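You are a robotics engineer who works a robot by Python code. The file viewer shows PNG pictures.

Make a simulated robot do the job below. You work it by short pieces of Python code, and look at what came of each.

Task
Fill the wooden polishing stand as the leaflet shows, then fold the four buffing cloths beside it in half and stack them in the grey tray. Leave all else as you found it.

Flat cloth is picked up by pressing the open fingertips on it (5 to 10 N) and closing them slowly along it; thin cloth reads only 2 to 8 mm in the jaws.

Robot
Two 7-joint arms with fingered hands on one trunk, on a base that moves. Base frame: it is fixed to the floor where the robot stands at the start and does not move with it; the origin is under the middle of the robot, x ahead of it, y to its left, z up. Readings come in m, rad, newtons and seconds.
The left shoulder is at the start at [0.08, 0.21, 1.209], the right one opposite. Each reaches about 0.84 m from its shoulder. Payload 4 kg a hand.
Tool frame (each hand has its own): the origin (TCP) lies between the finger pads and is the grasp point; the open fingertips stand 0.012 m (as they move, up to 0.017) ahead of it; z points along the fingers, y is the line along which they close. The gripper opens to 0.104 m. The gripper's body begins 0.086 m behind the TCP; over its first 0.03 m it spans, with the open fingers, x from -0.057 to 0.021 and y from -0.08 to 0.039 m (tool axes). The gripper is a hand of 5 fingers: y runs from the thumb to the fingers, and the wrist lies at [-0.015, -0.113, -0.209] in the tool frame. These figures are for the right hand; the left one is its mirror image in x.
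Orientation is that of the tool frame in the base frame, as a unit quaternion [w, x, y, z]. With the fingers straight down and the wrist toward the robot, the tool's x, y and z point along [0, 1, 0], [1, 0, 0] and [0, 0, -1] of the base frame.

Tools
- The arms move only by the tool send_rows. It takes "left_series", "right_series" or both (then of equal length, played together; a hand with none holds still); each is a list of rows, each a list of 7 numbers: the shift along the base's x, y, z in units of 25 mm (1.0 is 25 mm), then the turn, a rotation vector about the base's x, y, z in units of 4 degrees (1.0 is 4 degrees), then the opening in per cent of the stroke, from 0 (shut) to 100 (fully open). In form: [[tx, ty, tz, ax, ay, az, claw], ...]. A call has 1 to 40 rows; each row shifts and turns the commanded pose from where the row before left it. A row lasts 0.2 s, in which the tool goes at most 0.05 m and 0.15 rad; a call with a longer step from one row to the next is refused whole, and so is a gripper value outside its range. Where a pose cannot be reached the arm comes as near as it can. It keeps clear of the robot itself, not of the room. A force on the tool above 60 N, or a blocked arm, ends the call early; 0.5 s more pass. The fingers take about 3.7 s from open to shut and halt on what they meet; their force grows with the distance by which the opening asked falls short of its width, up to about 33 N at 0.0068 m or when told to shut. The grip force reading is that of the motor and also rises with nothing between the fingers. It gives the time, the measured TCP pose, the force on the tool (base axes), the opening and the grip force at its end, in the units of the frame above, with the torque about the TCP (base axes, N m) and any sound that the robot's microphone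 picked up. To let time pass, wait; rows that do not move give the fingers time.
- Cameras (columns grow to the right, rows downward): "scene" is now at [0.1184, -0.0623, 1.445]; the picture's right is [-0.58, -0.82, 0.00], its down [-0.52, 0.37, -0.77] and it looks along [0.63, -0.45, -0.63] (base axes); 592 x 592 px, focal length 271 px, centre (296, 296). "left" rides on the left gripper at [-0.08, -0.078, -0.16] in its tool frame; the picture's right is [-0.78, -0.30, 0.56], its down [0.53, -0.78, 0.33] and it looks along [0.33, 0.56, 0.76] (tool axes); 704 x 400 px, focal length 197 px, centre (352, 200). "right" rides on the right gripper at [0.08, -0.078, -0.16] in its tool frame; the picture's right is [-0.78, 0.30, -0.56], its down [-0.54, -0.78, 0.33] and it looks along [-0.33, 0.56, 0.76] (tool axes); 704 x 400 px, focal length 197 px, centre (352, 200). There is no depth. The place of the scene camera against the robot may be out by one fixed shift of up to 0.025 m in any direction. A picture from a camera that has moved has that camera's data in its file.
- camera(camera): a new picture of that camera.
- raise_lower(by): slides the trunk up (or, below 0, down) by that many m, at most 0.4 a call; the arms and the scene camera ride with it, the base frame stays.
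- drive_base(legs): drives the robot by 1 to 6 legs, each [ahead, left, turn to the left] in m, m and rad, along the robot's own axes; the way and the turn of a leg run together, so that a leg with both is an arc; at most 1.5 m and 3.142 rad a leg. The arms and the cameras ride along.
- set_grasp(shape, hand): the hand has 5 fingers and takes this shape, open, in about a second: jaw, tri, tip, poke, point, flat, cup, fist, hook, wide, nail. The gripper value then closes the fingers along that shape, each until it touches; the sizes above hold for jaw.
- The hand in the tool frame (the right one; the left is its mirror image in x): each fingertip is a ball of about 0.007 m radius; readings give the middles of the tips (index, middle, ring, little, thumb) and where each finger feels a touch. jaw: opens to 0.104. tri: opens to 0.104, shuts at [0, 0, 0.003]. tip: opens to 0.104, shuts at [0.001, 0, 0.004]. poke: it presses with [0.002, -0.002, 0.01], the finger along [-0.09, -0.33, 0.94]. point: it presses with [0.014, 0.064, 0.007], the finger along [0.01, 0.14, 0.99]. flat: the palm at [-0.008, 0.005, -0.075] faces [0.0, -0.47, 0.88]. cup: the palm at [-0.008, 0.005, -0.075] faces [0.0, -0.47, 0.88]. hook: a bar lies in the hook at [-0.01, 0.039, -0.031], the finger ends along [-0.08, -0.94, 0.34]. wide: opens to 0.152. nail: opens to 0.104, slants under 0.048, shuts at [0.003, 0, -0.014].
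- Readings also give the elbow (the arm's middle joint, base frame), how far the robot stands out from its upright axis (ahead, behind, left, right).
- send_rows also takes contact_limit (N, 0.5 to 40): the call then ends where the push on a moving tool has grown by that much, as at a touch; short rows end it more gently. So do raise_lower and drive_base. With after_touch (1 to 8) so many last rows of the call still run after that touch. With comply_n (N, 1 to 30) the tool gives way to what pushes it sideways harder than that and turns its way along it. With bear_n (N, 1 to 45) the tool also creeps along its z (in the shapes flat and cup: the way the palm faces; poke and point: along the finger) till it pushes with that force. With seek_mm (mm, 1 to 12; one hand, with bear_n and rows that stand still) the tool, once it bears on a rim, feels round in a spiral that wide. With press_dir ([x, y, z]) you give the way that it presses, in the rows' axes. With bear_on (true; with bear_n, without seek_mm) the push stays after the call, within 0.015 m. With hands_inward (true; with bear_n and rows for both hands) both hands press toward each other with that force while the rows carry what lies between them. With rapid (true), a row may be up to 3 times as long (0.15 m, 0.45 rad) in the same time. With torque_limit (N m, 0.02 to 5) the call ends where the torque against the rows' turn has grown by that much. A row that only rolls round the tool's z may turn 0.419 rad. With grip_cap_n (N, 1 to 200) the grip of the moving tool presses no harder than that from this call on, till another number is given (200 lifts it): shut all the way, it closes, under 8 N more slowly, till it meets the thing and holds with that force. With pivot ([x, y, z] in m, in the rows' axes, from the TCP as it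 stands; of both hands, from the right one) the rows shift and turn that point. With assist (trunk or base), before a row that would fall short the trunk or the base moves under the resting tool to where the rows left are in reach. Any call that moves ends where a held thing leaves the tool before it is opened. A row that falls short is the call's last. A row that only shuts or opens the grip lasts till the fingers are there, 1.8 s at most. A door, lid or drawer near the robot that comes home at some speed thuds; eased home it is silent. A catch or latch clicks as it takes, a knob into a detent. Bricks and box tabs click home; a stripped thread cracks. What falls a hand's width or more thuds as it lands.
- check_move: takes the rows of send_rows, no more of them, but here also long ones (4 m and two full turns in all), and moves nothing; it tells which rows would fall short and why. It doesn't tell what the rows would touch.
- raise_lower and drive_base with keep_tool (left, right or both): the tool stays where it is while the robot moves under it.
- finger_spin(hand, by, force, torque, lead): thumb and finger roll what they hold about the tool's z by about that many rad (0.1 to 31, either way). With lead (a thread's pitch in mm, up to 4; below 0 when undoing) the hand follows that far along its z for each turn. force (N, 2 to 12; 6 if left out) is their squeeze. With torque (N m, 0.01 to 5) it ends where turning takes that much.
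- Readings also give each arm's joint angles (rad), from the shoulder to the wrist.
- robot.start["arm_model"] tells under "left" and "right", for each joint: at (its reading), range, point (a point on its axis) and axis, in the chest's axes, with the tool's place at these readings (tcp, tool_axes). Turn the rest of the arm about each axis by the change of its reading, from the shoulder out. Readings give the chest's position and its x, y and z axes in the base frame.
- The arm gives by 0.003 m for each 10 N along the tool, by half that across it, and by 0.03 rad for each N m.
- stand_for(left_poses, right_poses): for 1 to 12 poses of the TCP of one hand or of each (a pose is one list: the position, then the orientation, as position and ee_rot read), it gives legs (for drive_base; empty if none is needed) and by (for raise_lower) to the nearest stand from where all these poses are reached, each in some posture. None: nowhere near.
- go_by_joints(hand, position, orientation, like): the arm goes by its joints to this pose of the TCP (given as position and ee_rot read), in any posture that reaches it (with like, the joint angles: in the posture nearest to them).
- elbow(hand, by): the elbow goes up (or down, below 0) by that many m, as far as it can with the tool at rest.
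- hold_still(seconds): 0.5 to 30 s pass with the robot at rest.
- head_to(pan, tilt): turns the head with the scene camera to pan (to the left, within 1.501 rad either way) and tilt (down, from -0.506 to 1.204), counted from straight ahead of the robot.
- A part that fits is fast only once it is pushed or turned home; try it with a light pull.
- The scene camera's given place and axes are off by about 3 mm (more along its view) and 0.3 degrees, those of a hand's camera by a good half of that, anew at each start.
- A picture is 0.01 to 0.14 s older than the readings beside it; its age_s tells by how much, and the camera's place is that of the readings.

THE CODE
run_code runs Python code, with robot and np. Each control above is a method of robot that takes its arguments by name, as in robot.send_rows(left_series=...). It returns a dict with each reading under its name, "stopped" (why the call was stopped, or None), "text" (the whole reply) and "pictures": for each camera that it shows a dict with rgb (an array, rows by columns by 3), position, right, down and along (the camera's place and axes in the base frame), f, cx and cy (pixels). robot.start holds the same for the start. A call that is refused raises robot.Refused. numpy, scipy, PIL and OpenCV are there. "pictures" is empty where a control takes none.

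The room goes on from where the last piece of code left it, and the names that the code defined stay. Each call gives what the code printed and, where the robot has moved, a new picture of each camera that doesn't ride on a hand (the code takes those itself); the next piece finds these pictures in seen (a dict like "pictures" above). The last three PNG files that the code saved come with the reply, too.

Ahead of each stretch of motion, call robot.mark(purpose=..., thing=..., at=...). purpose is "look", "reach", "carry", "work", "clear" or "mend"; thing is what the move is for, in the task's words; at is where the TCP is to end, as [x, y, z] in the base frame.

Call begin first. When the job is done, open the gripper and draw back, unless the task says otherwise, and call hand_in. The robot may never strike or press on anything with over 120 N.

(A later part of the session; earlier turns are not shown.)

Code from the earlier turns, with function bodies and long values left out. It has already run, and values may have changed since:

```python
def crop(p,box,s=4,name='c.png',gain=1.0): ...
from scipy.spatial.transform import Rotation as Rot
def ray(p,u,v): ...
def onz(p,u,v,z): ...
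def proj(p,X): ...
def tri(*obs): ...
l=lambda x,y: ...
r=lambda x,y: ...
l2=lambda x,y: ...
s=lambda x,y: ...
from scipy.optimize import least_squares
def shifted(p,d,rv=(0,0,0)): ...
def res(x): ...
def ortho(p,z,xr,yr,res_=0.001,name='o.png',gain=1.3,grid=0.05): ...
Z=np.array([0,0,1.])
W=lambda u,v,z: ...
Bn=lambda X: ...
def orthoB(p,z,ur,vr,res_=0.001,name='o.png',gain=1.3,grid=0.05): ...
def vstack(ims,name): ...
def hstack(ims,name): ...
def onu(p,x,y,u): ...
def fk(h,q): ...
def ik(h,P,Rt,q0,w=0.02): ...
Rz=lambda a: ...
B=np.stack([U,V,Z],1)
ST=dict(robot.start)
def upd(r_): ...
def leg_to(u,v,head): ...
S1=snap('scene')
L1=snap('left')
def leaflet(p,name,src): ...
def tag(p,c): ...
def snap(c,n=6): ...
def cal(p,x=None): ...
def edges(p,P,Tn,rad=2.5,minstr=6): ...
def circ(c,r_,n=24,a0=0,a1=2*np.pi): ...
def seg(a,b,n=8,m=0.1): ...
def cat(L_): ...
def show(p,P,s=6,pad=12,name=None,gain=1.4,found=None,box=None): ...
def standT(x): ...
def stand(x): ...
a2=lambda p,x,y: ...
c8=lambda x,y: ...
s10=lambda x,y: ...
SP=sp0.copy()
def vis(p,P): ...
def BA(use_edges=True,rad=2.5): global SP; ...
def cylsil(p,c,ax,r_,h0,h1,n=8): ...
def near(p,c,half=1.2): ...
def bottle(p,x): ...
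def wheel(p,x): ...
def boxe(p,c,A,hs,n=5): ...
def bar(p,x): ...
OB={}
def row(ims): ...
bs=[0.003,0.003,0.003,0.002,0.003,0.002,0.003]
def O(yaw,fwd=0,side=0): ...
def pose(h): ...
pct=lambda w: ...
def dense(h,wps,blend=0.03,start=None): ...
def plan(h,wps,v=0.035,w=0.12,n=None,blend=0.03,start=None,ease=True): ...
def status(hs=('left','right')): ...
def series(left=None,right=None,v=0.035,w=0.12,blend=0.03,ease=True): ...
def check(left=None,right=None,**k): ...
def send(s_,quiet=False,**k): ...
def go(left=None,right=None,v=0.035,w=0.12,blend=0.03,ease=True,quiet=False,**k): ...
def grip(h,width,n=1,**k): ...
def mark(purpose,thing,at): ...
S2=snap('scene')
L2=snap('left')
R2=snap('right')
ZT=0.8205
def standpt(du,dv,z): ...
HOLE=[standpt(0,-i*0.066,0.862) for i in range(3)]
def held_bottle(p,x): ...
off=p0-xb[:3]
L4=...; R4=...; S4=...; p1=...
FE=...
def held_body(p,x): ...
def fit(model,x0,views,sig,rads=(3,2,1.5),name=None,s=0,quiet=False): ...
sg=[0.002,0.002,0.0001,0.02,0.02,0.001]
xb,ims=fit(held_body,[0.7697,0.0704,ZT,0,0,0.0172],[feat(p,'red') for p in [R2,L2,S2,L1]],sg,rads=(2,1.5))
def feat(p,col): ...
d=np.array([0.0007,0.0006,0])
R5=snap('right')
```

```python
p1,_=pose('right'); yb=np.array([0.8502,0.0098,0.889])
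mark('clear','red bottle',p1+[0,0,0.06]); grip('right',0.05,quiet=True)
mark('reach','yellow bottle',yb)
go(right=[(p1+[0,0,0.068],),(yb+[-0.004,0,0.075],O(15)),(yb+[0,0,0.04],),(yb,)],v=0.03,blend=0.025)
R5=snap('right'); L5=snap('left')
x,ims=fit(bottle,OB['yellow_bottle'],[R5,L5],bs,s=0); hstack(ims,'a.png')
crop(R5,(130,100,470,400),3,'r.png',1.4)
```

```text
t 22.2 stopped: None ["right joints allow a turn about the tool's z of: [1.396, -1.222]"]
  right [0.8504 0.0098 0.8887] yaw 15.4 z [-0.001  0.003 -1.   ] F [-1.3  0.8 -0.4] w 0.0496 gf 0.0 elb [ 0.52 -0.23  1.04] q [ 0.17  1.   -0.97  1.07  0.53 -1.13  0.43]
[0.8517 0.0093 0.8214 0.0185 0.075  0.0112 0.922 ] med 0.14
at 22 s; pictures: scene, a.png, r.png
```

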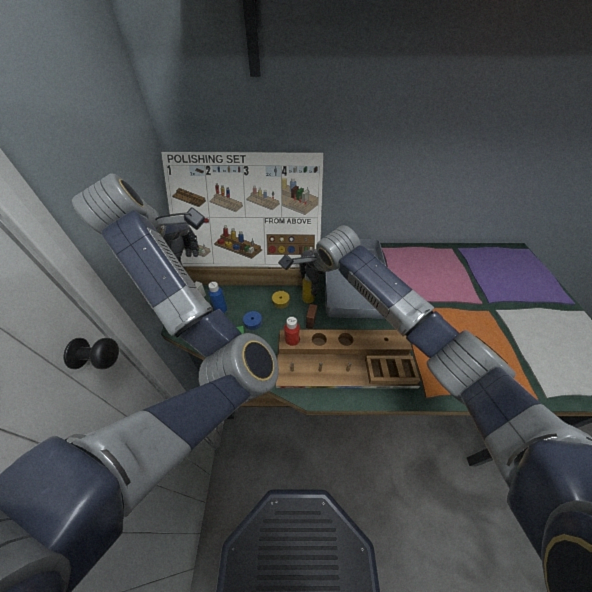

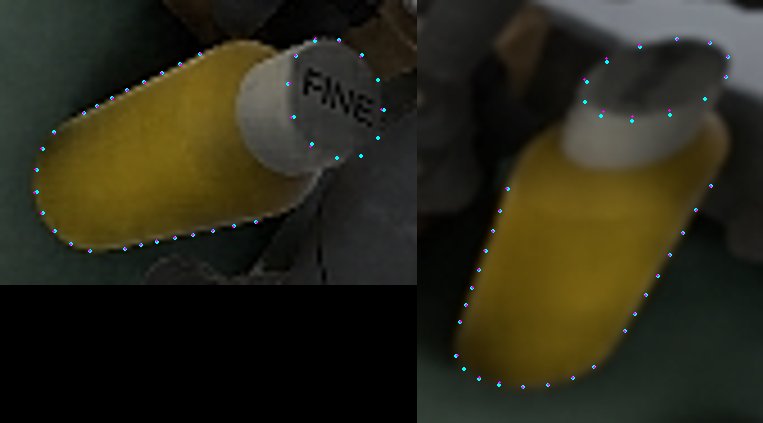

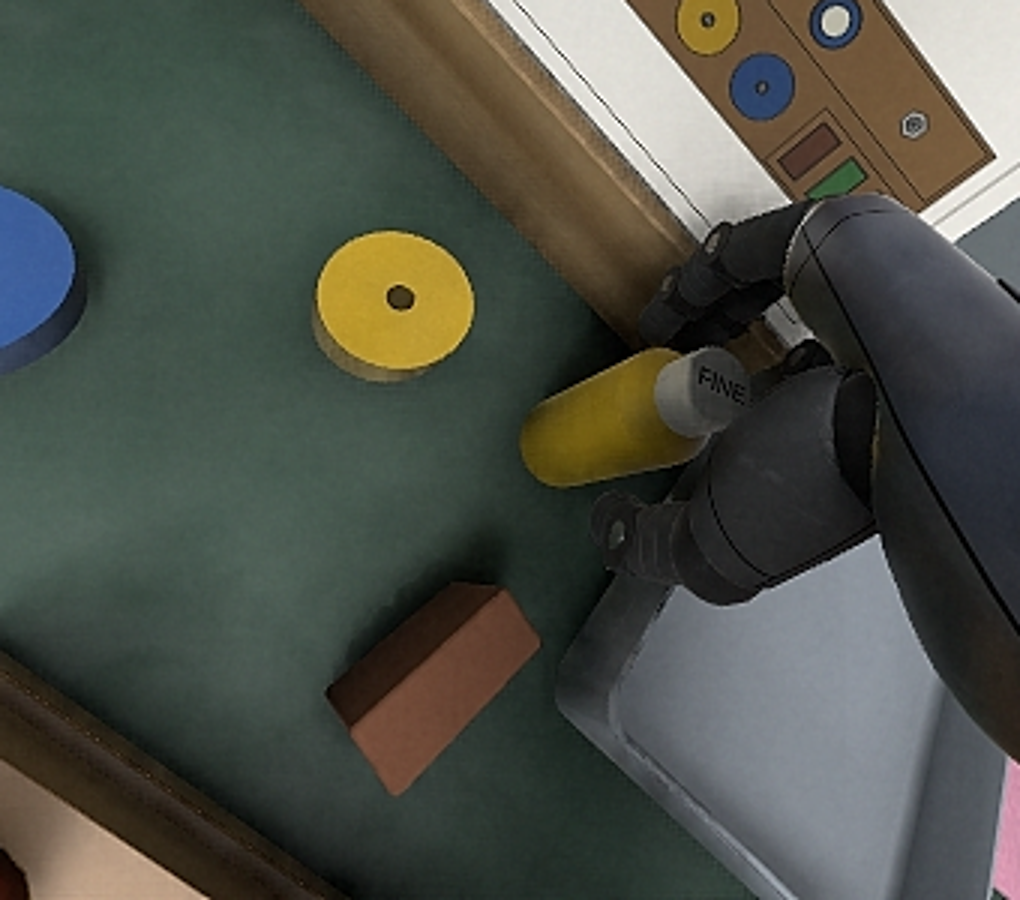

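```python
grip('right',0.0,grip_cap_n=14)
p0,_=pose('right'); off=p0-np.array([0.8508,0.0096,ZT]); tg=HOLE[1]+off+[0,0,0.007]
mark('carry','yellow bottle',tg); go(right=[(p0+[0,0,0.078],),(tg+[0,0,0.028],),(tg,)],v=0.028,blend=0.02)
R4=snap('right'); S4=snap('scene'); p1,_=pose('right')
for vs in ([R4],[R4,S4]):
    xb,ims=fit(held_body,[*(p1-off),0,0,0.0172],[feat(p,'yellow') for p in vs],[0.002,0.002,0.0001,0.02,0.02,0.0005],rads=(2,1.5)); print(HOLE[1]-xb[:3])
hstack(ims,'a.png'); show(cal(R4),stand(SP)[0],4,box=(230,130,470,330),name='r.png');
```

```text
t 23.9 stopped: None ['left_mean force: [-1.61, 1.27, 0.73]', 'right_mean force: [-1.23, 1.26, -0.61]', 'right_touch: [[0.0083, 0.0162, 0.0034], [-0.0054, 0.0145, 0.0041], -, -, [0.0002, -0.0192, 0.0029]]', "right joints allow a turn about the tool's z of: [1.396, -1.222]"]
  right [0.8508 0.0098 0.8885] yaw 15.4 z [-0.001  0.003 -1.   ] F [-1.4  1.  -0.8] w 0.0277 gf 11.0 elb [ 0.52 -0.23  1.04] q [ 0.17  1.   -0.97  1.07  0.53 -1.13  0.43]
t 26.6 stopped: None ['right_touch: [[0.0091, 0.0153, 0.0042], [-0.0071, 0.0151, 0.0038], -, -, [-0.0012, -0.0191, 0.003]]', "right joints allow a turn about the tool's z of: [0.698, -3.491]"]
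  right [ 0.6837 -0.0107  0.9375] yaw 15.4 z [-0.001  0.003 -1.   ] F [ 0.4  1.4 -0.3] w 0.0265 gf 13.5 elb [ 0.45 -0.27  0.98] q [ 0.46  0.75 -1.11  1.87  0.38 -1.58  0.6 ]
[ 0.684  -0.0114  0.8695 -0.0032 -0.0058  0.0164] med 0.1
[ 0.      0.001  -0.0075]
[ 0.6841 -0.0115  0.8695  0.0085 -0.0158  0.0165] med 0.16
[-0.0001  0.001  -0.0075]
at 27 s; pictures: scene, a.png, r.png
```

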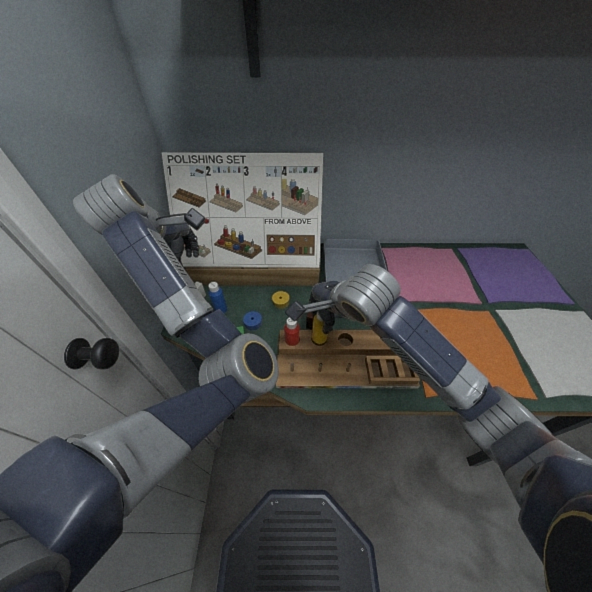

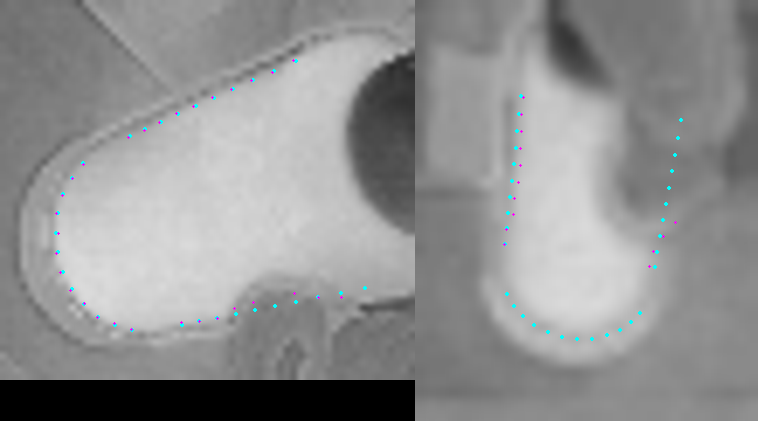

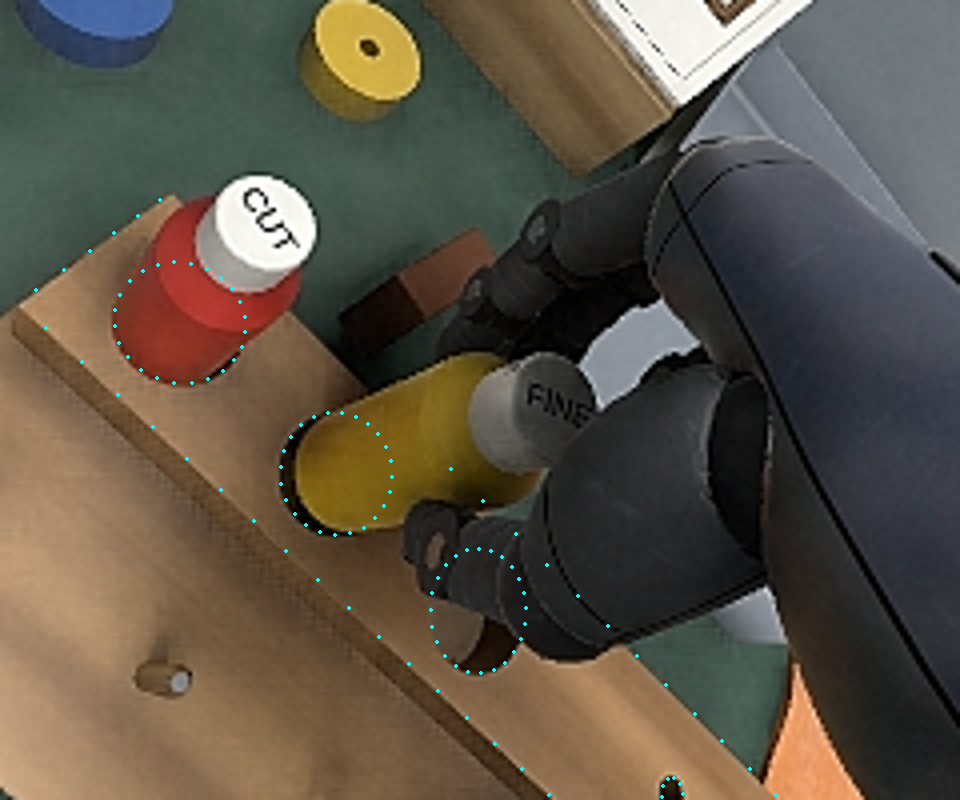

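```python
d=np.array([0.0,0.0008,0]); zf=0.8366+off[2]
mark('carry','yellow bottle',[*(p1+d)[:2],zf])
go(right=[(p1+d+[0,0,-0.004],),([*(p1+d)[:2],zf-0.002],)],v=0.006,blend=0.002,ease=False,contact_limit=6)
p2,_=pose('right'); print(p2[2]-zf)
if p2[2]-zf<0.003:
    mark('clear','yellow bottle',p2); grip('right',0.05)
```

```text
t 28.2 stopped: None ['right_touch: [[0.0076, 0.0159, 0.0044], [-0.0072, 0.0151, 0.0037], -, -, [-0.0006, -0.0181, 0.0028]]', "right joints allow a turn about the tool's z of: [0.873, -3.491]"]
  right [ 0.6843 -0.01    0.9042] yaw 15.4 z [ 0.001  0.002 -1.   ] F [-0.8  1.   2.2] w 0.0265 gf 14.1 elb [ 0.43 -0.27  0.97] q [ 0.51  0.68 -1.18  1.83  0.32 -1.48  0.59]
-0.00039999999999995595
t 29.9 stopped: None ['left_mean force: [-0.72, 0.09, 0.14]', 'right_mean force: [-0.26, 1.32, 0.18]', "right joints allow a turn about the tool's z of: [0.873, -3.491]"]
  right [ 0.684  -0.0097  0.9027] yaw 15.4 z [-0.001  0.003 -1.   ] F [-0.6  1.8 -0.5] w 0.0502 gf 0.1 elb [ 0.43 -0.27  0.97] q [ 0.51  0.68 -1.19  1.83  0.32 -1.48  0.59]
at 30 s; pictures: scene
```

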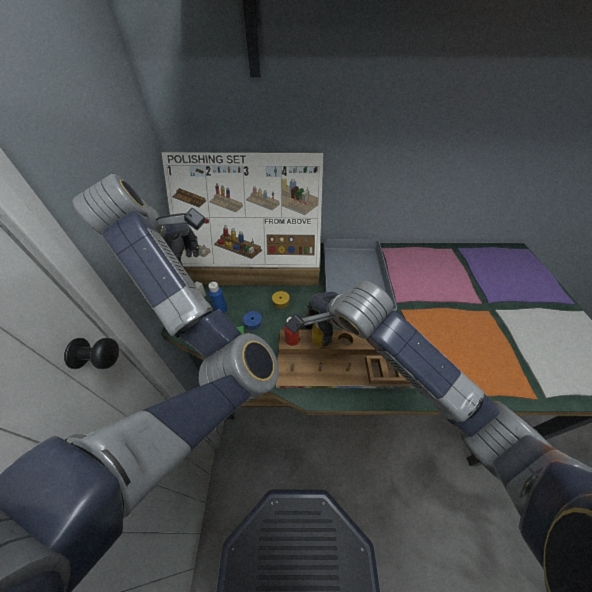

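```python
p1,_=pose('right'); bb=np.array([0.8105,0.2642,0.889])
mark('reach','blue bottle',bb)
go(right=[(p1+[0,0,0.07],),((0.62,-0.39,0.985),O(15))],left=[(bb+[0,0,0.065],O(-8),0.05),(bb,)],v=0.035,blend=0.03)
L5=snap('left'); S5=snap('scene'); R5=snap('right')
x,ims=fit(bottle,OB['blue_bottle'],[L5,S5],[0.003,0.003,0.001,0.002,0.003,0.002,0.001],s=0); hstack(ims,'a.png')
crop(L5,(200,100,540,400),3,'l.png',1.4); show(cal(R5),stand(SP)[0],2,box=(0,0,704,400),name='r.png');
```

```text
t 33.9 stopped: None ["left joints allow a turn about the tool's z of: [1.571, -2.269]", "right joints allow a turn about the tool's z of: [1.396, -2.793]"]
  left [0.8101 0.2645 0.889 ] yaw -8.0 z [-0.002  0.004 -1.   ] F [-0.3 -1.7  0.8] w 0.0502 gf 0.0 elb [0.46 0.14 1.  ] q [-0.47  0.84  0.96  1.38 -0.3  -1.35 -0.66]
  right [ 0.6202 -0.3903  0.9846] yaw 14.9 z [ 0.002  0.004 -1.   ] F [ 0.6  1.2 -1.1] w 0.0502 gf 0.1 elb [ 0.3  -0.37  0.99] q [ 1.4   0.81 -0.76  1.75  1.05 -1.69 -0.44]
[0.8113 0.2651 0.8209 0.0179 0.075  0.012  0.9223] med 0.13
at 34 s; pictures: scene, a.png, l.png, r.png
```

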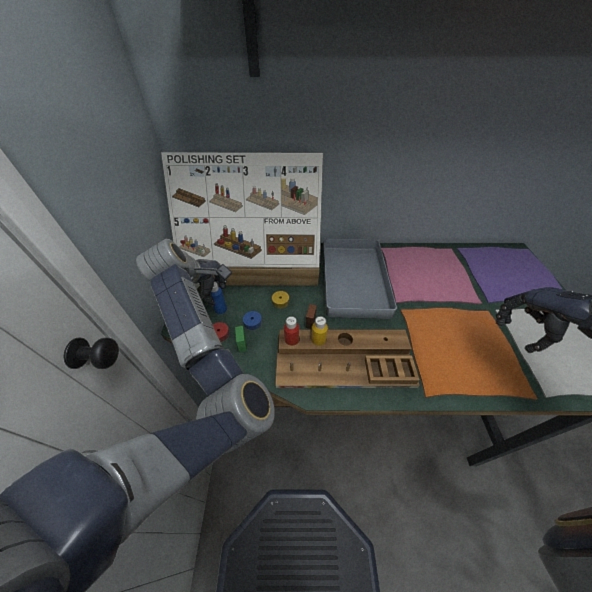

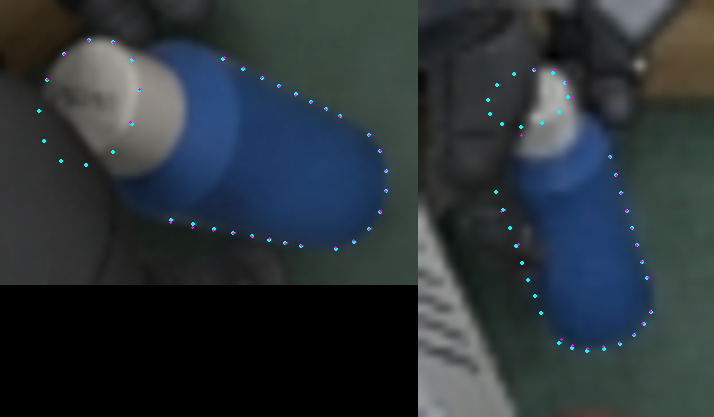

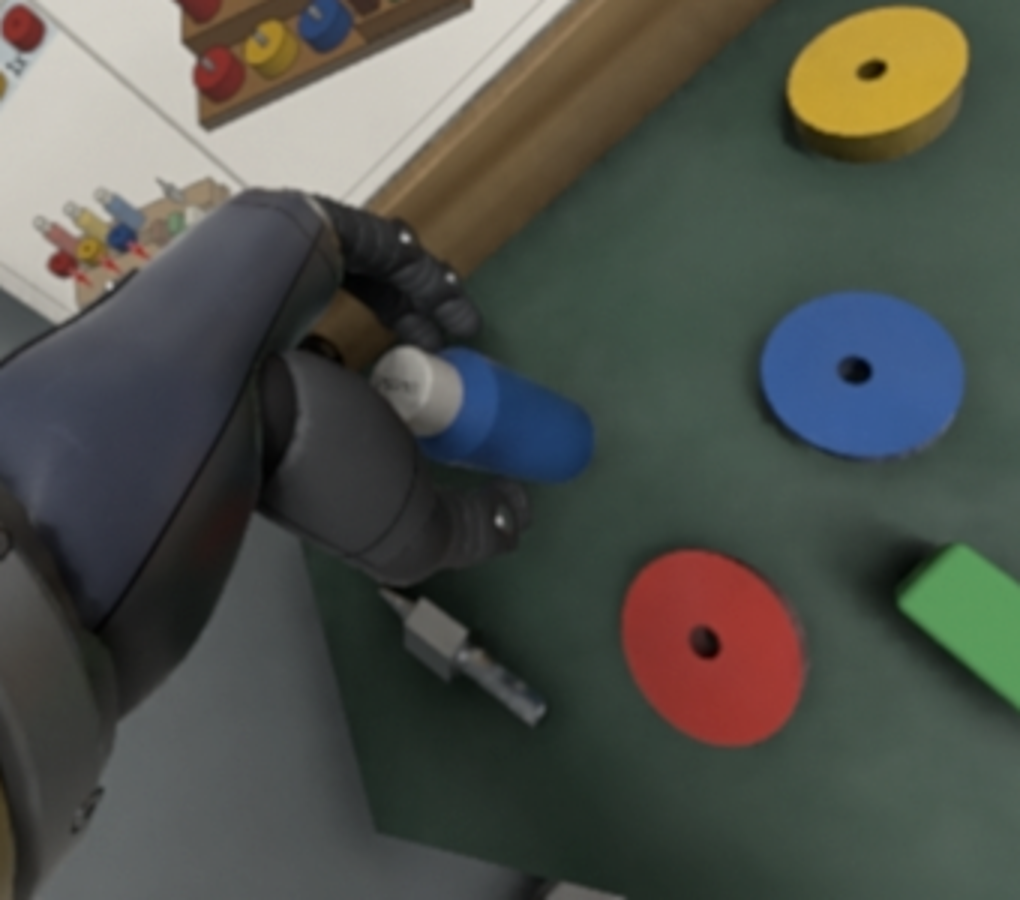

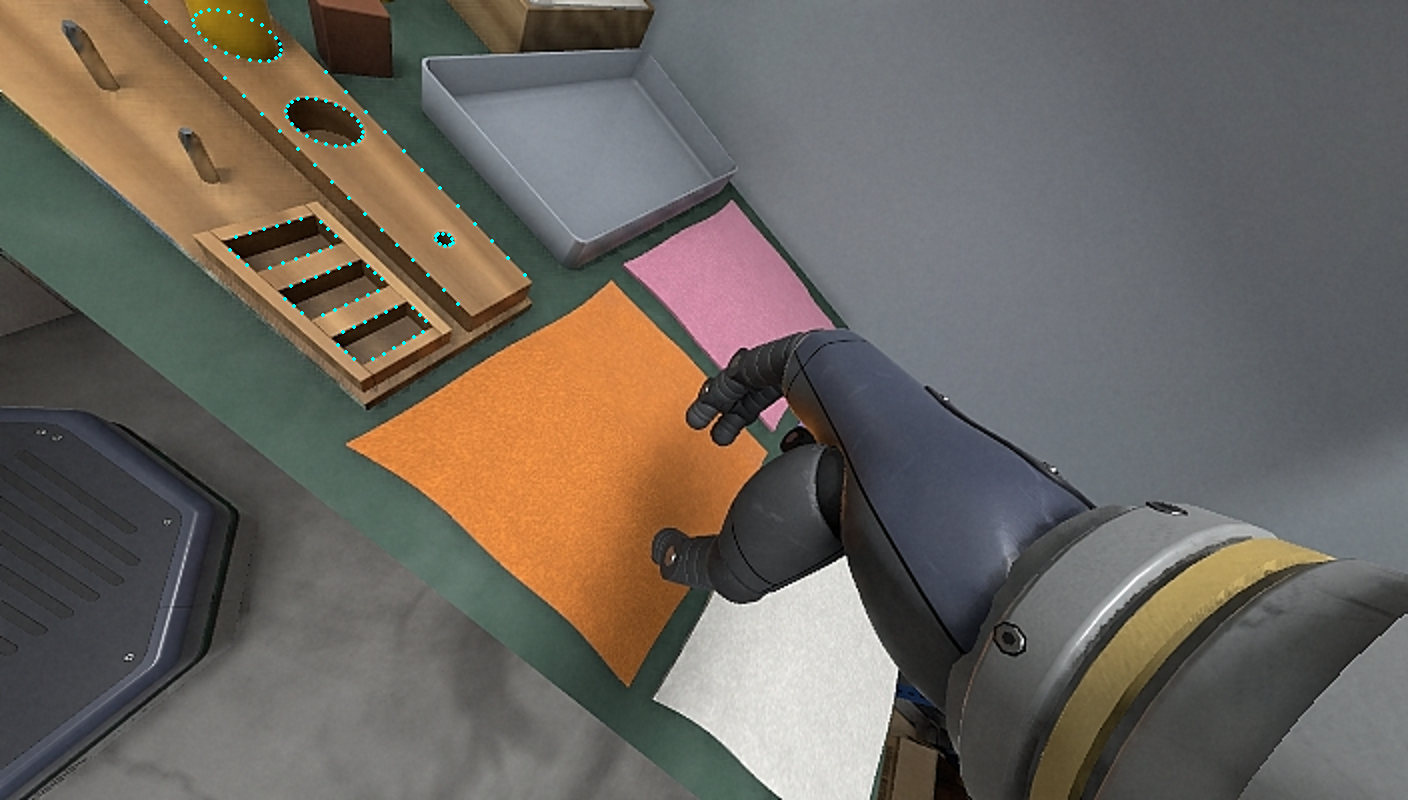

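```python
grip('left',0.0,grip_cap_n=14)
p0,A0=pose('left'); offt=A0.T@(np.array([0.811,0.2646,ZT])-p0); A1=Rz(-17)@A0
tg=HOLE[2]-A1@offt+[0,0,0.007]
mark('carry','blue bottle',tg); go(left=[(p0+[0,0,0.085],),((0.765,-0.05,0.98),A1),(tg+[0,0,0.035],),(tg,)],v=0.035,blend=0.04)
R4=snap('right'); S4=snap('scene'); L4=snap('left'); p1,A1=pose('left')
for vs in ([L4],[R4,L4]):
    xb,ims=fit(held_body,[*(p1+A1@offt),0,0,0.0172],[feat(p,'blue') for p in vs],[0.002,0.002,0.0001,0.02,0.02,0.0005],rads=(3,2,1.5)); print(HOLE[2]-xb[:3])
hstack(ims,'a.png'); show(cal(L4),stand(SP)[0],4,box=(230,130,520,360),name='l.png'); show(cal(R4),stand(SP)[0],4,box=(60,0,300,200),name='r.png');
```

```text
t 35.6 stopped: None ['left_mean force: [-0.75, -1.59, 0.8]', 'left_touch: [[-0.007, 0.0159, 0.0045], [0.0063, 0.0171, 0.0039], -, -, [0.0, -0.0184, 0.0021]]', 'right_mean force: [0.89, 0.98, -1.01]', "left joints allow a turn about the tool's z of: [1.571, -2.269]"]
  left [0.8101 0.2646 0.8884] yaw -8.0 z [-0.005  0.004 -1.   ] F [-0.4 -1.5  0.9] w 0.0287 gf 13.5 elb [0.46 0.14 1.  ] q [-0.47  0.84  0.96  1.38 -0.3  -1.35 -0.66]
t 39.2 stopped: None ['left_touch: [[-0.0073, 0.0157, 0.0041], [0.0077, 0.0153, 0.0043], -, -, [0.0003, -0.0181, 0.0032]]', "left joints allow a turn about the tool's z of: [2.269, -2.094]"]
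  left [ 0.6833 -0.0768  0.9366] yaw -25.2 z [-0.001  0.004 -1.   ] F [ 1.1 -1.9  0.2] w 0.0279 gf 14.0 elb [0.34 0.05 0.99] q [-1.21  0.8   0.76  1.5  -0.52 -1.42 -0.12]
[ 0.6814 -0.0776  0.8687  0.0006  0.0281  0.0172] med 0.16
[ 0.0025  0.0011 -0.0067]
[ 0.6843 -0.0768  0.8687  0.0048  0.0296  0.0172] med 0.2
[-0.0004  0.0004 -0.0067]
at 39 s; pictures: scene, a.png, l.png, r.png
```

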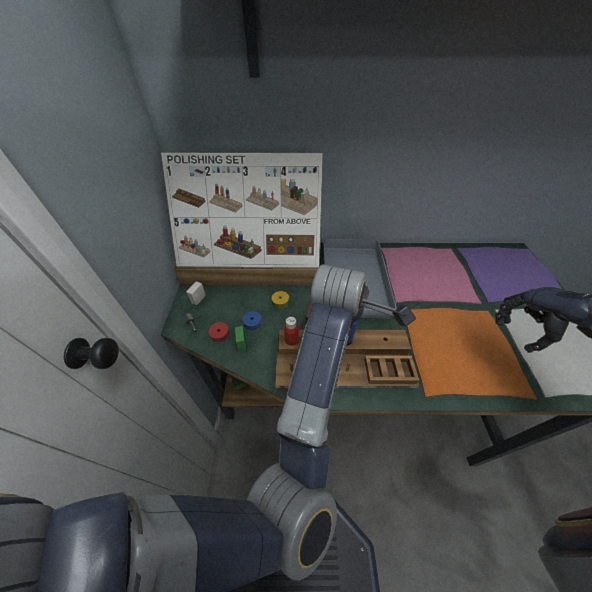

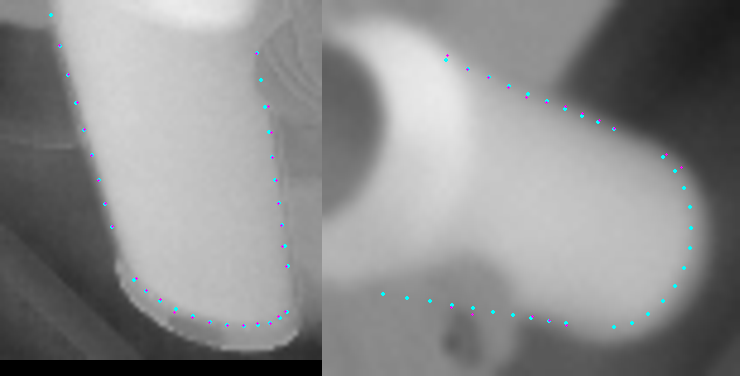

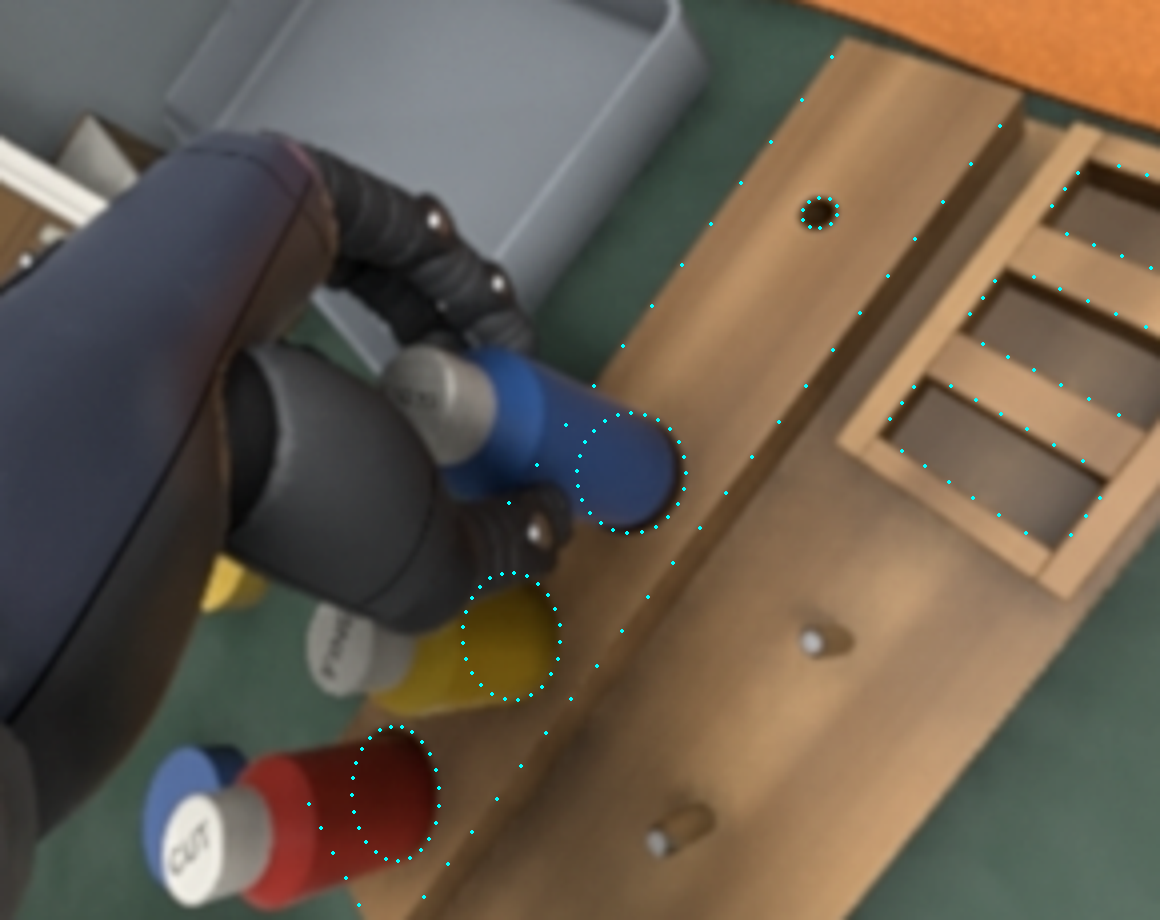

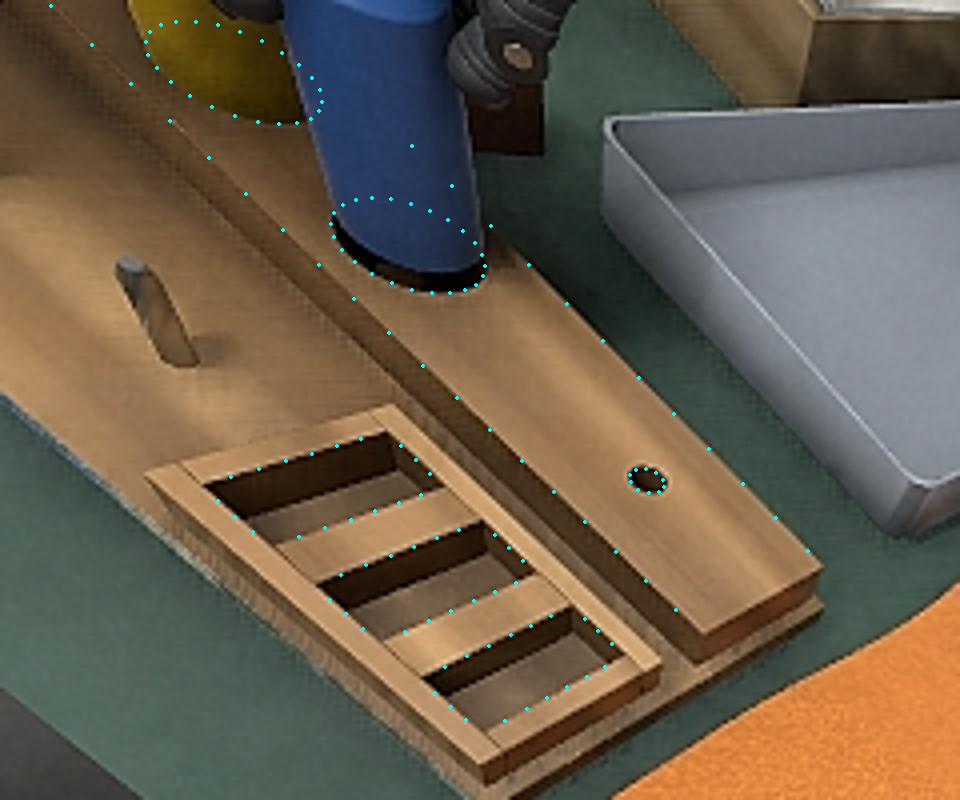

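```python
d=np.array([0.0,0.0002,0]); zf=0.8366-offt[2]*A1[2,2]
mark('carry','blue bottle',[*(p1+d)[:2],zf])
go(left=[(p1+d+[0,0,-0.004],),([*(p1+d)[:2],zf-0.002],)],v=0.006,blend=0.002,ease=False,contact_limit=6)
p2,_=pose('left'); print(p2[2]-zf)
if p2[2]-zf<0.003:
    mark('clear','blue bottle',p2); grip('left',0.05)
LS=L5
r12=lambda x,y:(cal(R2),140+x/12,60+(y-600)/12); l3=lambda x,y:(cal(LS),200+x/3,100+y/3)
for nm,o in (('tip',[r12(672,783),l3(381,588)]),('end',[r12(218,1245),l3(538,714)]),('topface',[r12(531,946),l3(437,626)]),('c1',[r12(410,967),l3(453,656)]),('c2',[r12(525,1054),l3(469,632)]),('c3',[r12(645,930),l3(423,598)]),('c4',[r12(545,836),l3(405,621)])):
    X,e=tri(*o); print(nm,Bn(X),e)
crop(LS,(315,285,395,350),12,'a.png',1.6)
```

```text
t 40.9 stopped: None ['left_touch: [[-0.0073, 0.0155, 0.0044], [0.0061, 0.0161, 0.0041], -, -, [-0.001, -0.018, 0.0033]]', "left joints allow a turn about the tool's z of: [2.269, -1.92]"]
  left [ 0.6839 -0.0771  0.9041] yaw -25.2 z [ 0.002  0.001 -1.   ] F [-0.7 -0.2  3.6] w 0.0284 gf 13.9 elb [0.33 0.07 0.98] q [-1.21  0.74  0.78  1.47 -0.48 -1.34 -0.09]
-0.000393999073392437
t 42.4 stopped: None ['left_mean force: [-1.25, 0.23, 2.88]', 'right_mean force: [0.26, 0.88, -0.62]', "left joints allow a turn about the tool's z of: [2.269, -1.92]"]
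  left [ 0.6837 -0.0769  0.9031] yaw -25.2 z [ 0.002  0.004 -1.   ] F [-1.7  0.   2.3] w 0.0491 gf 0.0 elb [0.33 0.07 0.98] q [-1.21  0.74  0.78  1.47 -0.48 -1.34 -0.09]
tip [0.802  0.3673 0.8272] [[0.2, 0.1], [-0.1, 0.2]]
end [0.7331 0.3245 0.8189] [[-0.3, -0.2], [0.1, -0.3]]
topface [0.7741 0.3429 0.8331] [[0.3, 0.2], [-0.1, 0.3]]
c1 [0.7611 0.3392 0.836 ] [[0.6, 0.3], [-0.2, 0.5]]
c2 [0.7654 0.3287 0.8351] [[0.0, 0.0], [-0.0, 0.0]]
c3 [0.7874 0.3469 0.8292] [[0.0, 0.0], [-0.0, 0.0]]
c4 [0.783  0.3567 0.8328] [[0.1, 0.1], [-0.1, 0.1]]
at 42 s; pictures: scene, a.png
```

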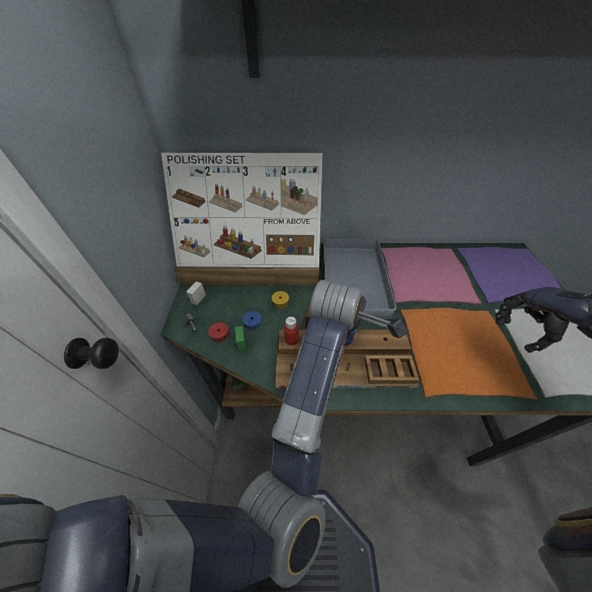

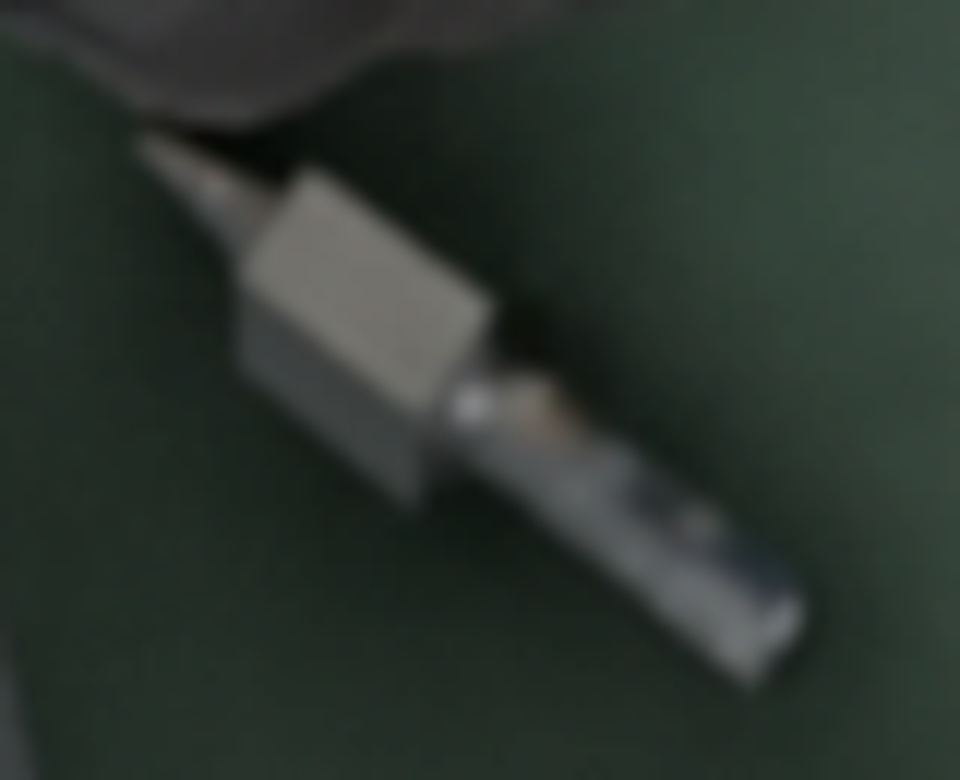

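```python
def spindle_at(p,c,A,dims):
    s_,hl,sl,sr,cl=dims; ax=A[:,0]; d=p['position']-c
    vs=[A[:,1]*np.cos(k*np.pi/3)*s_+A[:,2]*np.sin(k*np.pi/3)*s_ for k in range(6)]
    fv=[(d-(vs[k]+vs[(k+1)%6])/2)@(vs[k]+vs[(k+1)%6])>0 for k in range(6)]
    L_=[seg(c+vs[k]-ax*hl/2,c+vs[k]+ax*hl/2,5,0.2) for k in range(6) if fv[k] or fv[k-1]]
    for k in range(6):
        if fv[k]:
            for sg_ in(1,-1): L_.append(seg(c+vs[k]+sg_*ax*hl/2,c+vs[(k+1)%6]+sg_*ax*hl/2,2,0.3))
    L_.append(cylsil(p,c,ax,sr,-hl/2-sl,-hl/2-0.006,8))
    e=c-ax*(hl/2+sl); sd=np.cross(ax,d); sd/=np.linalg.norm(sd); w_=np.cross(sd,ax); w_*=-np.sign(w_@d)*np.sign(-(d@ax))
    L_.append((np.array([e+sr*(w_*np.cos(a)+sd*np.sin(a)) for a in(-0.5,0,0.5)]),np.array([-w_*np.sin(a)+sd*np.cos(a) for a in(-0.5,0,0.5)])))
    for sg_ in(1,-1): L_.append(seg(c+ax*hl/2+sg_*sd*0.004,c+ax*(hl/2+cl)+sg_*sd*0.0005,3,0.3))
    return cat(L_)
def spindle(p,x):
    u,v,z,yaw,pit=x[:5]; return spindle_at(p,W(u,v,z),B@Rot.from_euler('ZY',[yaw,pit]).as_matrix(),x[5:])
x,ims=fit(spindle,[0.7735,0.343,0.829,0.6,0,0.0105,0.025,0.033,0.004,0.02],[R2,LS,L2,S1],[0.003,0.003,0.002,0.1,0.05,0.002,0.003,0.004,0.001,0.003],rads=(4,3,2,1.5)); 
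x,ims=fit(spindle,x,[R2,LS,L2,S1],[0.003,0.003,0.002,0.1,0.05,0.002,0.003,0.004,0.001,0.003],rads=(2,1.5)); hstack(ims,'a.png'); SPN=x.copy(); print(np.degrees(x[3:5]))
```

```text
[ 0.7719  0.3422  0.8327  0.5709 -0.0168  0.0066  0.0241  0.035   0.0034  0.012 ] med 0.27
[ 0.772   0.3419  0.8334  0.5596 -0.0394  0.0066  0.024   0.0349  0.0034  0.0085] med 0.25
[32.0656 -2.26  ]
at 42 s; pictures: a.png
```

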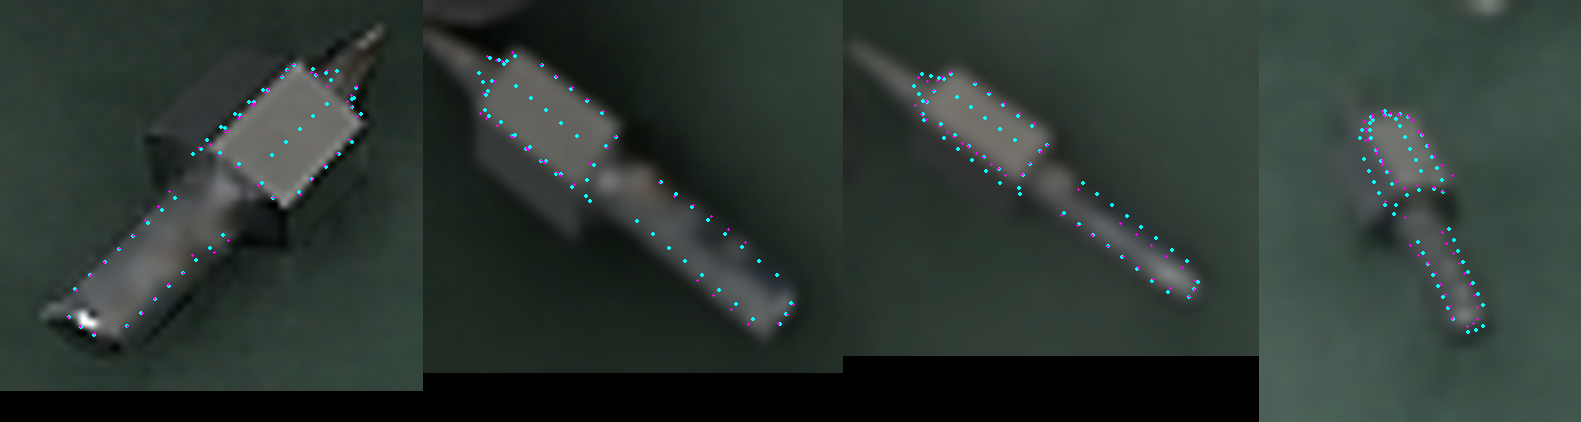

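```python
def spindle(p,x):
    u,v,z,yaw,pit,rol=x[:6]; return spindle_at(p,W(u,v,z),B@Rot.from_euler('ZYX',[yaw,pit,rol]).as_matrix(),x[6:])
rows=[]
for rol in (0.0,0.5):
    x,ims=fit(spindle,[0.7715,0.346,0.8285,0.56,-0.05,rol,0.0105,0.024,0.035,0.004,0.02],[R2,LS,L2,S1],[0.003,0.003,0.002,0.1,0.05,0.2,0.0005,0.001,0.002,0.0003,0.001],rads=(2,1.5,1.2)); rows.append(row(ims)); SPN=x.copy()
vstack(rows,'a.png')
```

```text
[ 0.7707  0.3437  0.8312  0.5902 -0.0077 -0.3913  0.0103  0.0246  0.0337  0.0038  0.0206] med 0.14
[ 0.771   0.3457  0.8273  0.564  -0.0457  0.5482  0.0114  0.024   0.034   0.004   0.0208] med 0.14
at 42 s; pictures: a.png
```

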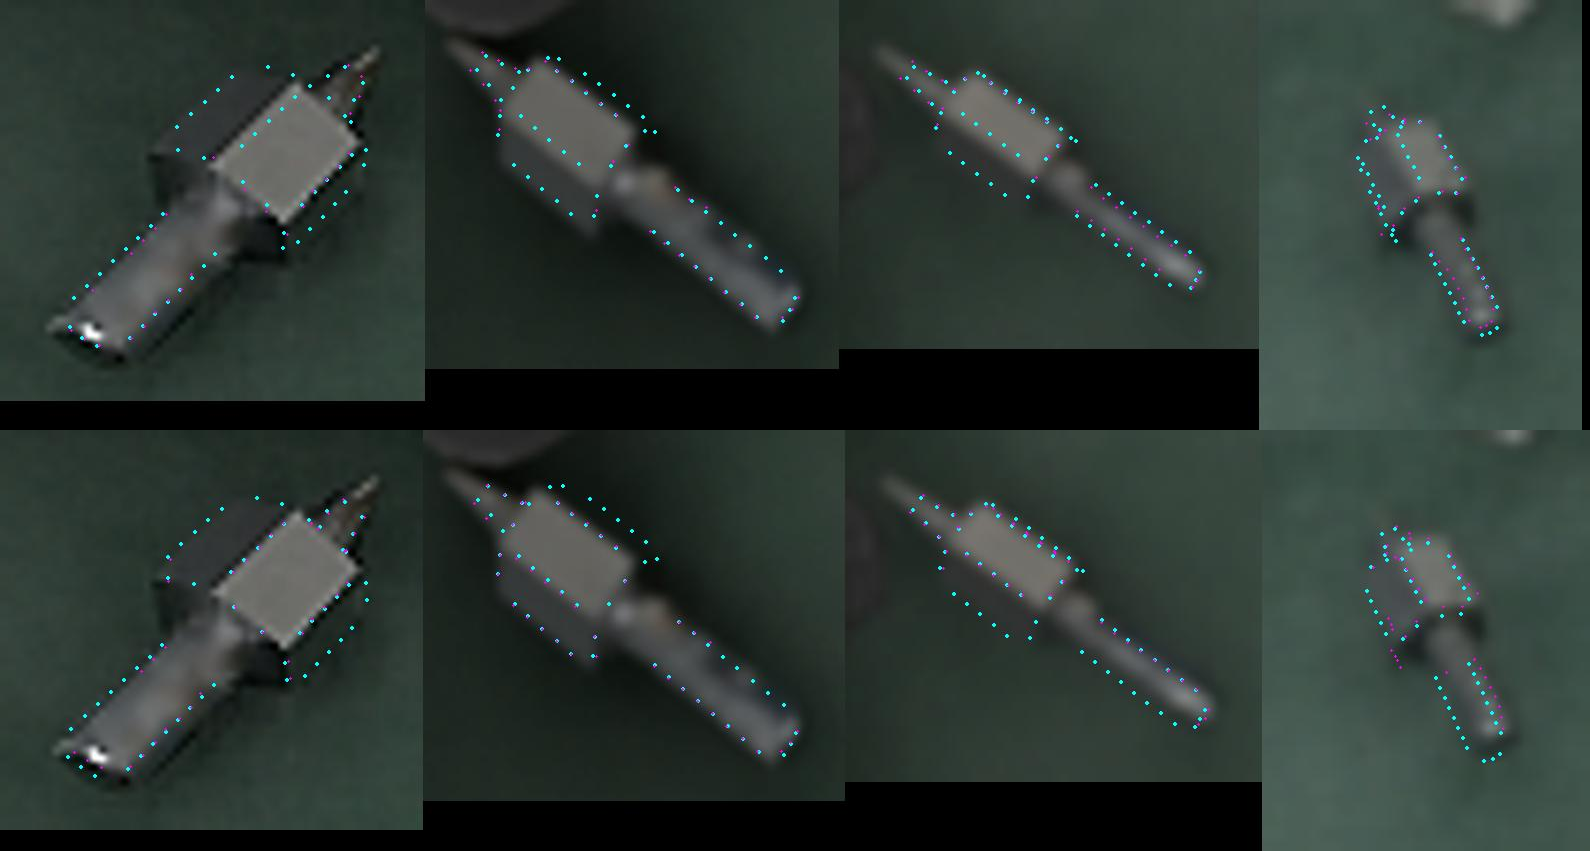

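```python
def chestT(): return Bn(ST['chest position']), B.T@np.array(ST['chest axes']).T
def sim(h,wps,start=None,q=None,every=4,w=0.02):
    rows=plan(h,wps,start=start); p,A=start or pose(h); q=np.array(ST[h+'_joint angles']) if q is None else q; c,C=chestT()
    for i,r_ in enumerate(rows):
        p=p+Bn(np.array(r_[:3])*0.025); A=Rot.from_rotvec(Bn(np.array(r_[3:6]))*np.radians(4)).as_matrix()@A
        q,ep,er=ik(h,C.T@(p-c),C.T@A,q,w)
        if i%every==0 or i==len(rows)-1:
            pts=fk(h,q)[2]@C.T+c; print(i,p.round(3),'q',q.round(2),'err %.3f %.2f'%(ep,er),'elb',pts[3].round(2),'wr',pts[5].round(2))
    return (p,A),q
print(O(0,0,30)[:,2],O(0,0,30)[:,0])
p1,_=pose('left'); sp_=np.array([0.7735,0.3468,0.836])
wp=[(p1+[0,0,0.08],),((0.76,0.30,0.97),O(110)),(sp_+[0,0,0.06],O(122.5)),(sp_,)]
st_,q_=sim('left',wp); check(left=wp)
print('--'); st_,q_=sim('left',[(sp_+[0,0,0.05],),((0.80,0.24,0.88),O(40)),((0.80,0.24,0.836),),(None,O(40,0,30))],st_,q_)
print('--'); st_,q_=sim('left',[((0.80,0.24,0.99),),((0.70,-0.16,1.02),O(55,0,-60)),((0.684,-0.1765,0.89),)],st_,q_)
```

```text
[ 0.     0.5   -0.866] [0.    0.866 0.5  ]
0 [ 0.684 -0.077  0.916] q [-1.2   0.76  0.77  1.47 -0.5  -1.36 -0.1 ] err 0.000 0.00 elb [0.33 0.06 0.98] wr [ 0.59 -0.02  1.12]
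4 [ 0.691 -0.038  0.982] q [-1.18  0.88  0.73  1.56 -0.7  -1.53  0.03] err 0.000 0.00 elb [0.35 0.04 1.01] wr [ 0.58 -0.    1.19]
8 [0.707 0.037 0.979] q [-1.14  0.87  0.75  1.58 -0.95 -1.57  0.35] err 0.000 0.00 elb [0.36 0.04 1.01] wr [0.59 0.02 1.19]
12 [0.722 0.112 0.977] q [-1.03  0.91  0.78  1.52 -1.16 -1.64  0.66] err 0.000 0.00 elb [0.38 0.05 1.01] wr [0.63 0.05 1.19]
16 [0.737 0.187 0.974] q [-0.86  0.99  0.81  1.36 -1.34 -1.72  0.97] err 0.000 0.00 elb [0.42 0.06 1.03] wr [0.68 0.09 1.18]
20 [0.752 0.262 0.971] q [-0.63  1.11  0.84  1.13 -1.46 -1.81  1.3 ] err 0.000 0.00 elb [0.48 0.08 1.06] wr [0.75 0.15 1.18]
24 [0.771 0.337 0.909] q [-0.33  1.17  0.93  0.72 -1.47 -1.81  1.76] err 0.000 0.00 elb [0.53 0.15 1.08] wr [0.81 0.23 1.12]
27 [0.774 0.347 0.836] q [-0.24  1.12  0.96  0.52 -1.43 -1.7   1.95] err 0.000 0.00 elb [0.53 0.17 1.07] wr [0.82 0.24 1.05]
28 rows: every row is in reach
left fingertips at the last pose, as now bent (base frame): [[0.841, 0.135, 0.831], [0.824, 0.13, 0.831], [0.818, 0.089, 0.892], [0.807, 0.085, 0.899], [0.85, 0.07, 0.832]]
--
0 [0.774 0.347 0.848] q [-0.25  1.13  0.96  0.55 -1.44 -1.72  1.92] err 0.000 0.00 elb [0.53 0.17 1.07] wr [0.82 0.24 1.06]
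4 [0.78  0.322 0.885] q [-0.42  1.07  0.91  0.85 -1.41 -1.65  1.54] err 0.000 0.00 elb [0.5  0.13 1.05] wr [0.79 0.21 1.09]
8 [0.788 0.288 0.883] q [-0.58  0.94  0.89  1.09 -1.28 -1.47  1.12] err 0.000 0.00 elb [0.46 0.11 1.02] wr [0.75 0.18 1.09]
12 [0.797 0.254 0.881] q [-0.67  0.84  0.89  1.27 -1.04 -1.32  0.68] err 0.000 0.00 elb [0.44 0.11 1.  ] wr [0.71 0.18 1.09]
16 [0.8   0.24  0.836] q [-0.65  0.8   0.84  1.12 -1.06 -1.24  0.6 ] err 0.000 0.00 elb [0.43 0.12 0.99] wr [0.72 0.15 1.04]
20 [0.8   0.24  0.836] q [-0.53  0.95  0.69  0.69 -1.35 -1.41  0.72] err 0.000 0.00 elb [0.47 0.12 1.02] wr [0.77 0.1  1.02]
--
0 [0.8   0.24  0.849] q [-0.54  0.96  0.69  0.72 -1.35 -1.43  0.69] err 0.000 0.00 elb [0.47 0.12 1.02] wr [0.77 0.1  1.04]
4 [0.799 0.236 0.98 ] q [-0.58  1.12  0.65  0.91 -1.39 -1.62  0.43] err 0.000 0.00 elb [0.49 0.1  1.06] wr [0.77 0.09 1.17]
8 [0.771 0.124 0.999] q [-0.88  1.04  0.7   1.27 -1.24 -1.62  0.68] err 0.000 0.00 elb [0.43 0.05 1.04] wr [0.68 0.04 1.2 ]
12 [0.741 0.005 1.008] q [-1.18  0.91  0.71  1.47 -1.13 -1.49  1.16] err 0.000 0.00 elb [0.35 0.04 1.01] wr [ 0.59 -0.03  1.19]
16 [ 0.711 -0.115  1.017] q [-1.39  0.79  0.62  1.41 -1.22 -1.28  1.85] err 0.000 0.00 elb [0.3  0.05 0.99] wr [ 0.51 -0.11  1.14]
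20 [ 0.689 -0.171  0.93 ] q [-1.43  0.67  0.55  1.12 -1.38 -1.15  2.45] err 0.000 0.00 elb [0.29 0.08 0.96] wr [ 0.47 -0.16  1.02]
22 [ 0.684 -0.177  0.89 ] q [-1.42  0.65  0.54  1.   -1.42 -1.13  2.59] err 0.000 0.00 elb [0.29 0.08 0.96] wr [ 0.46 -0.16  0.98]
at 42 s; pictures: scene
```

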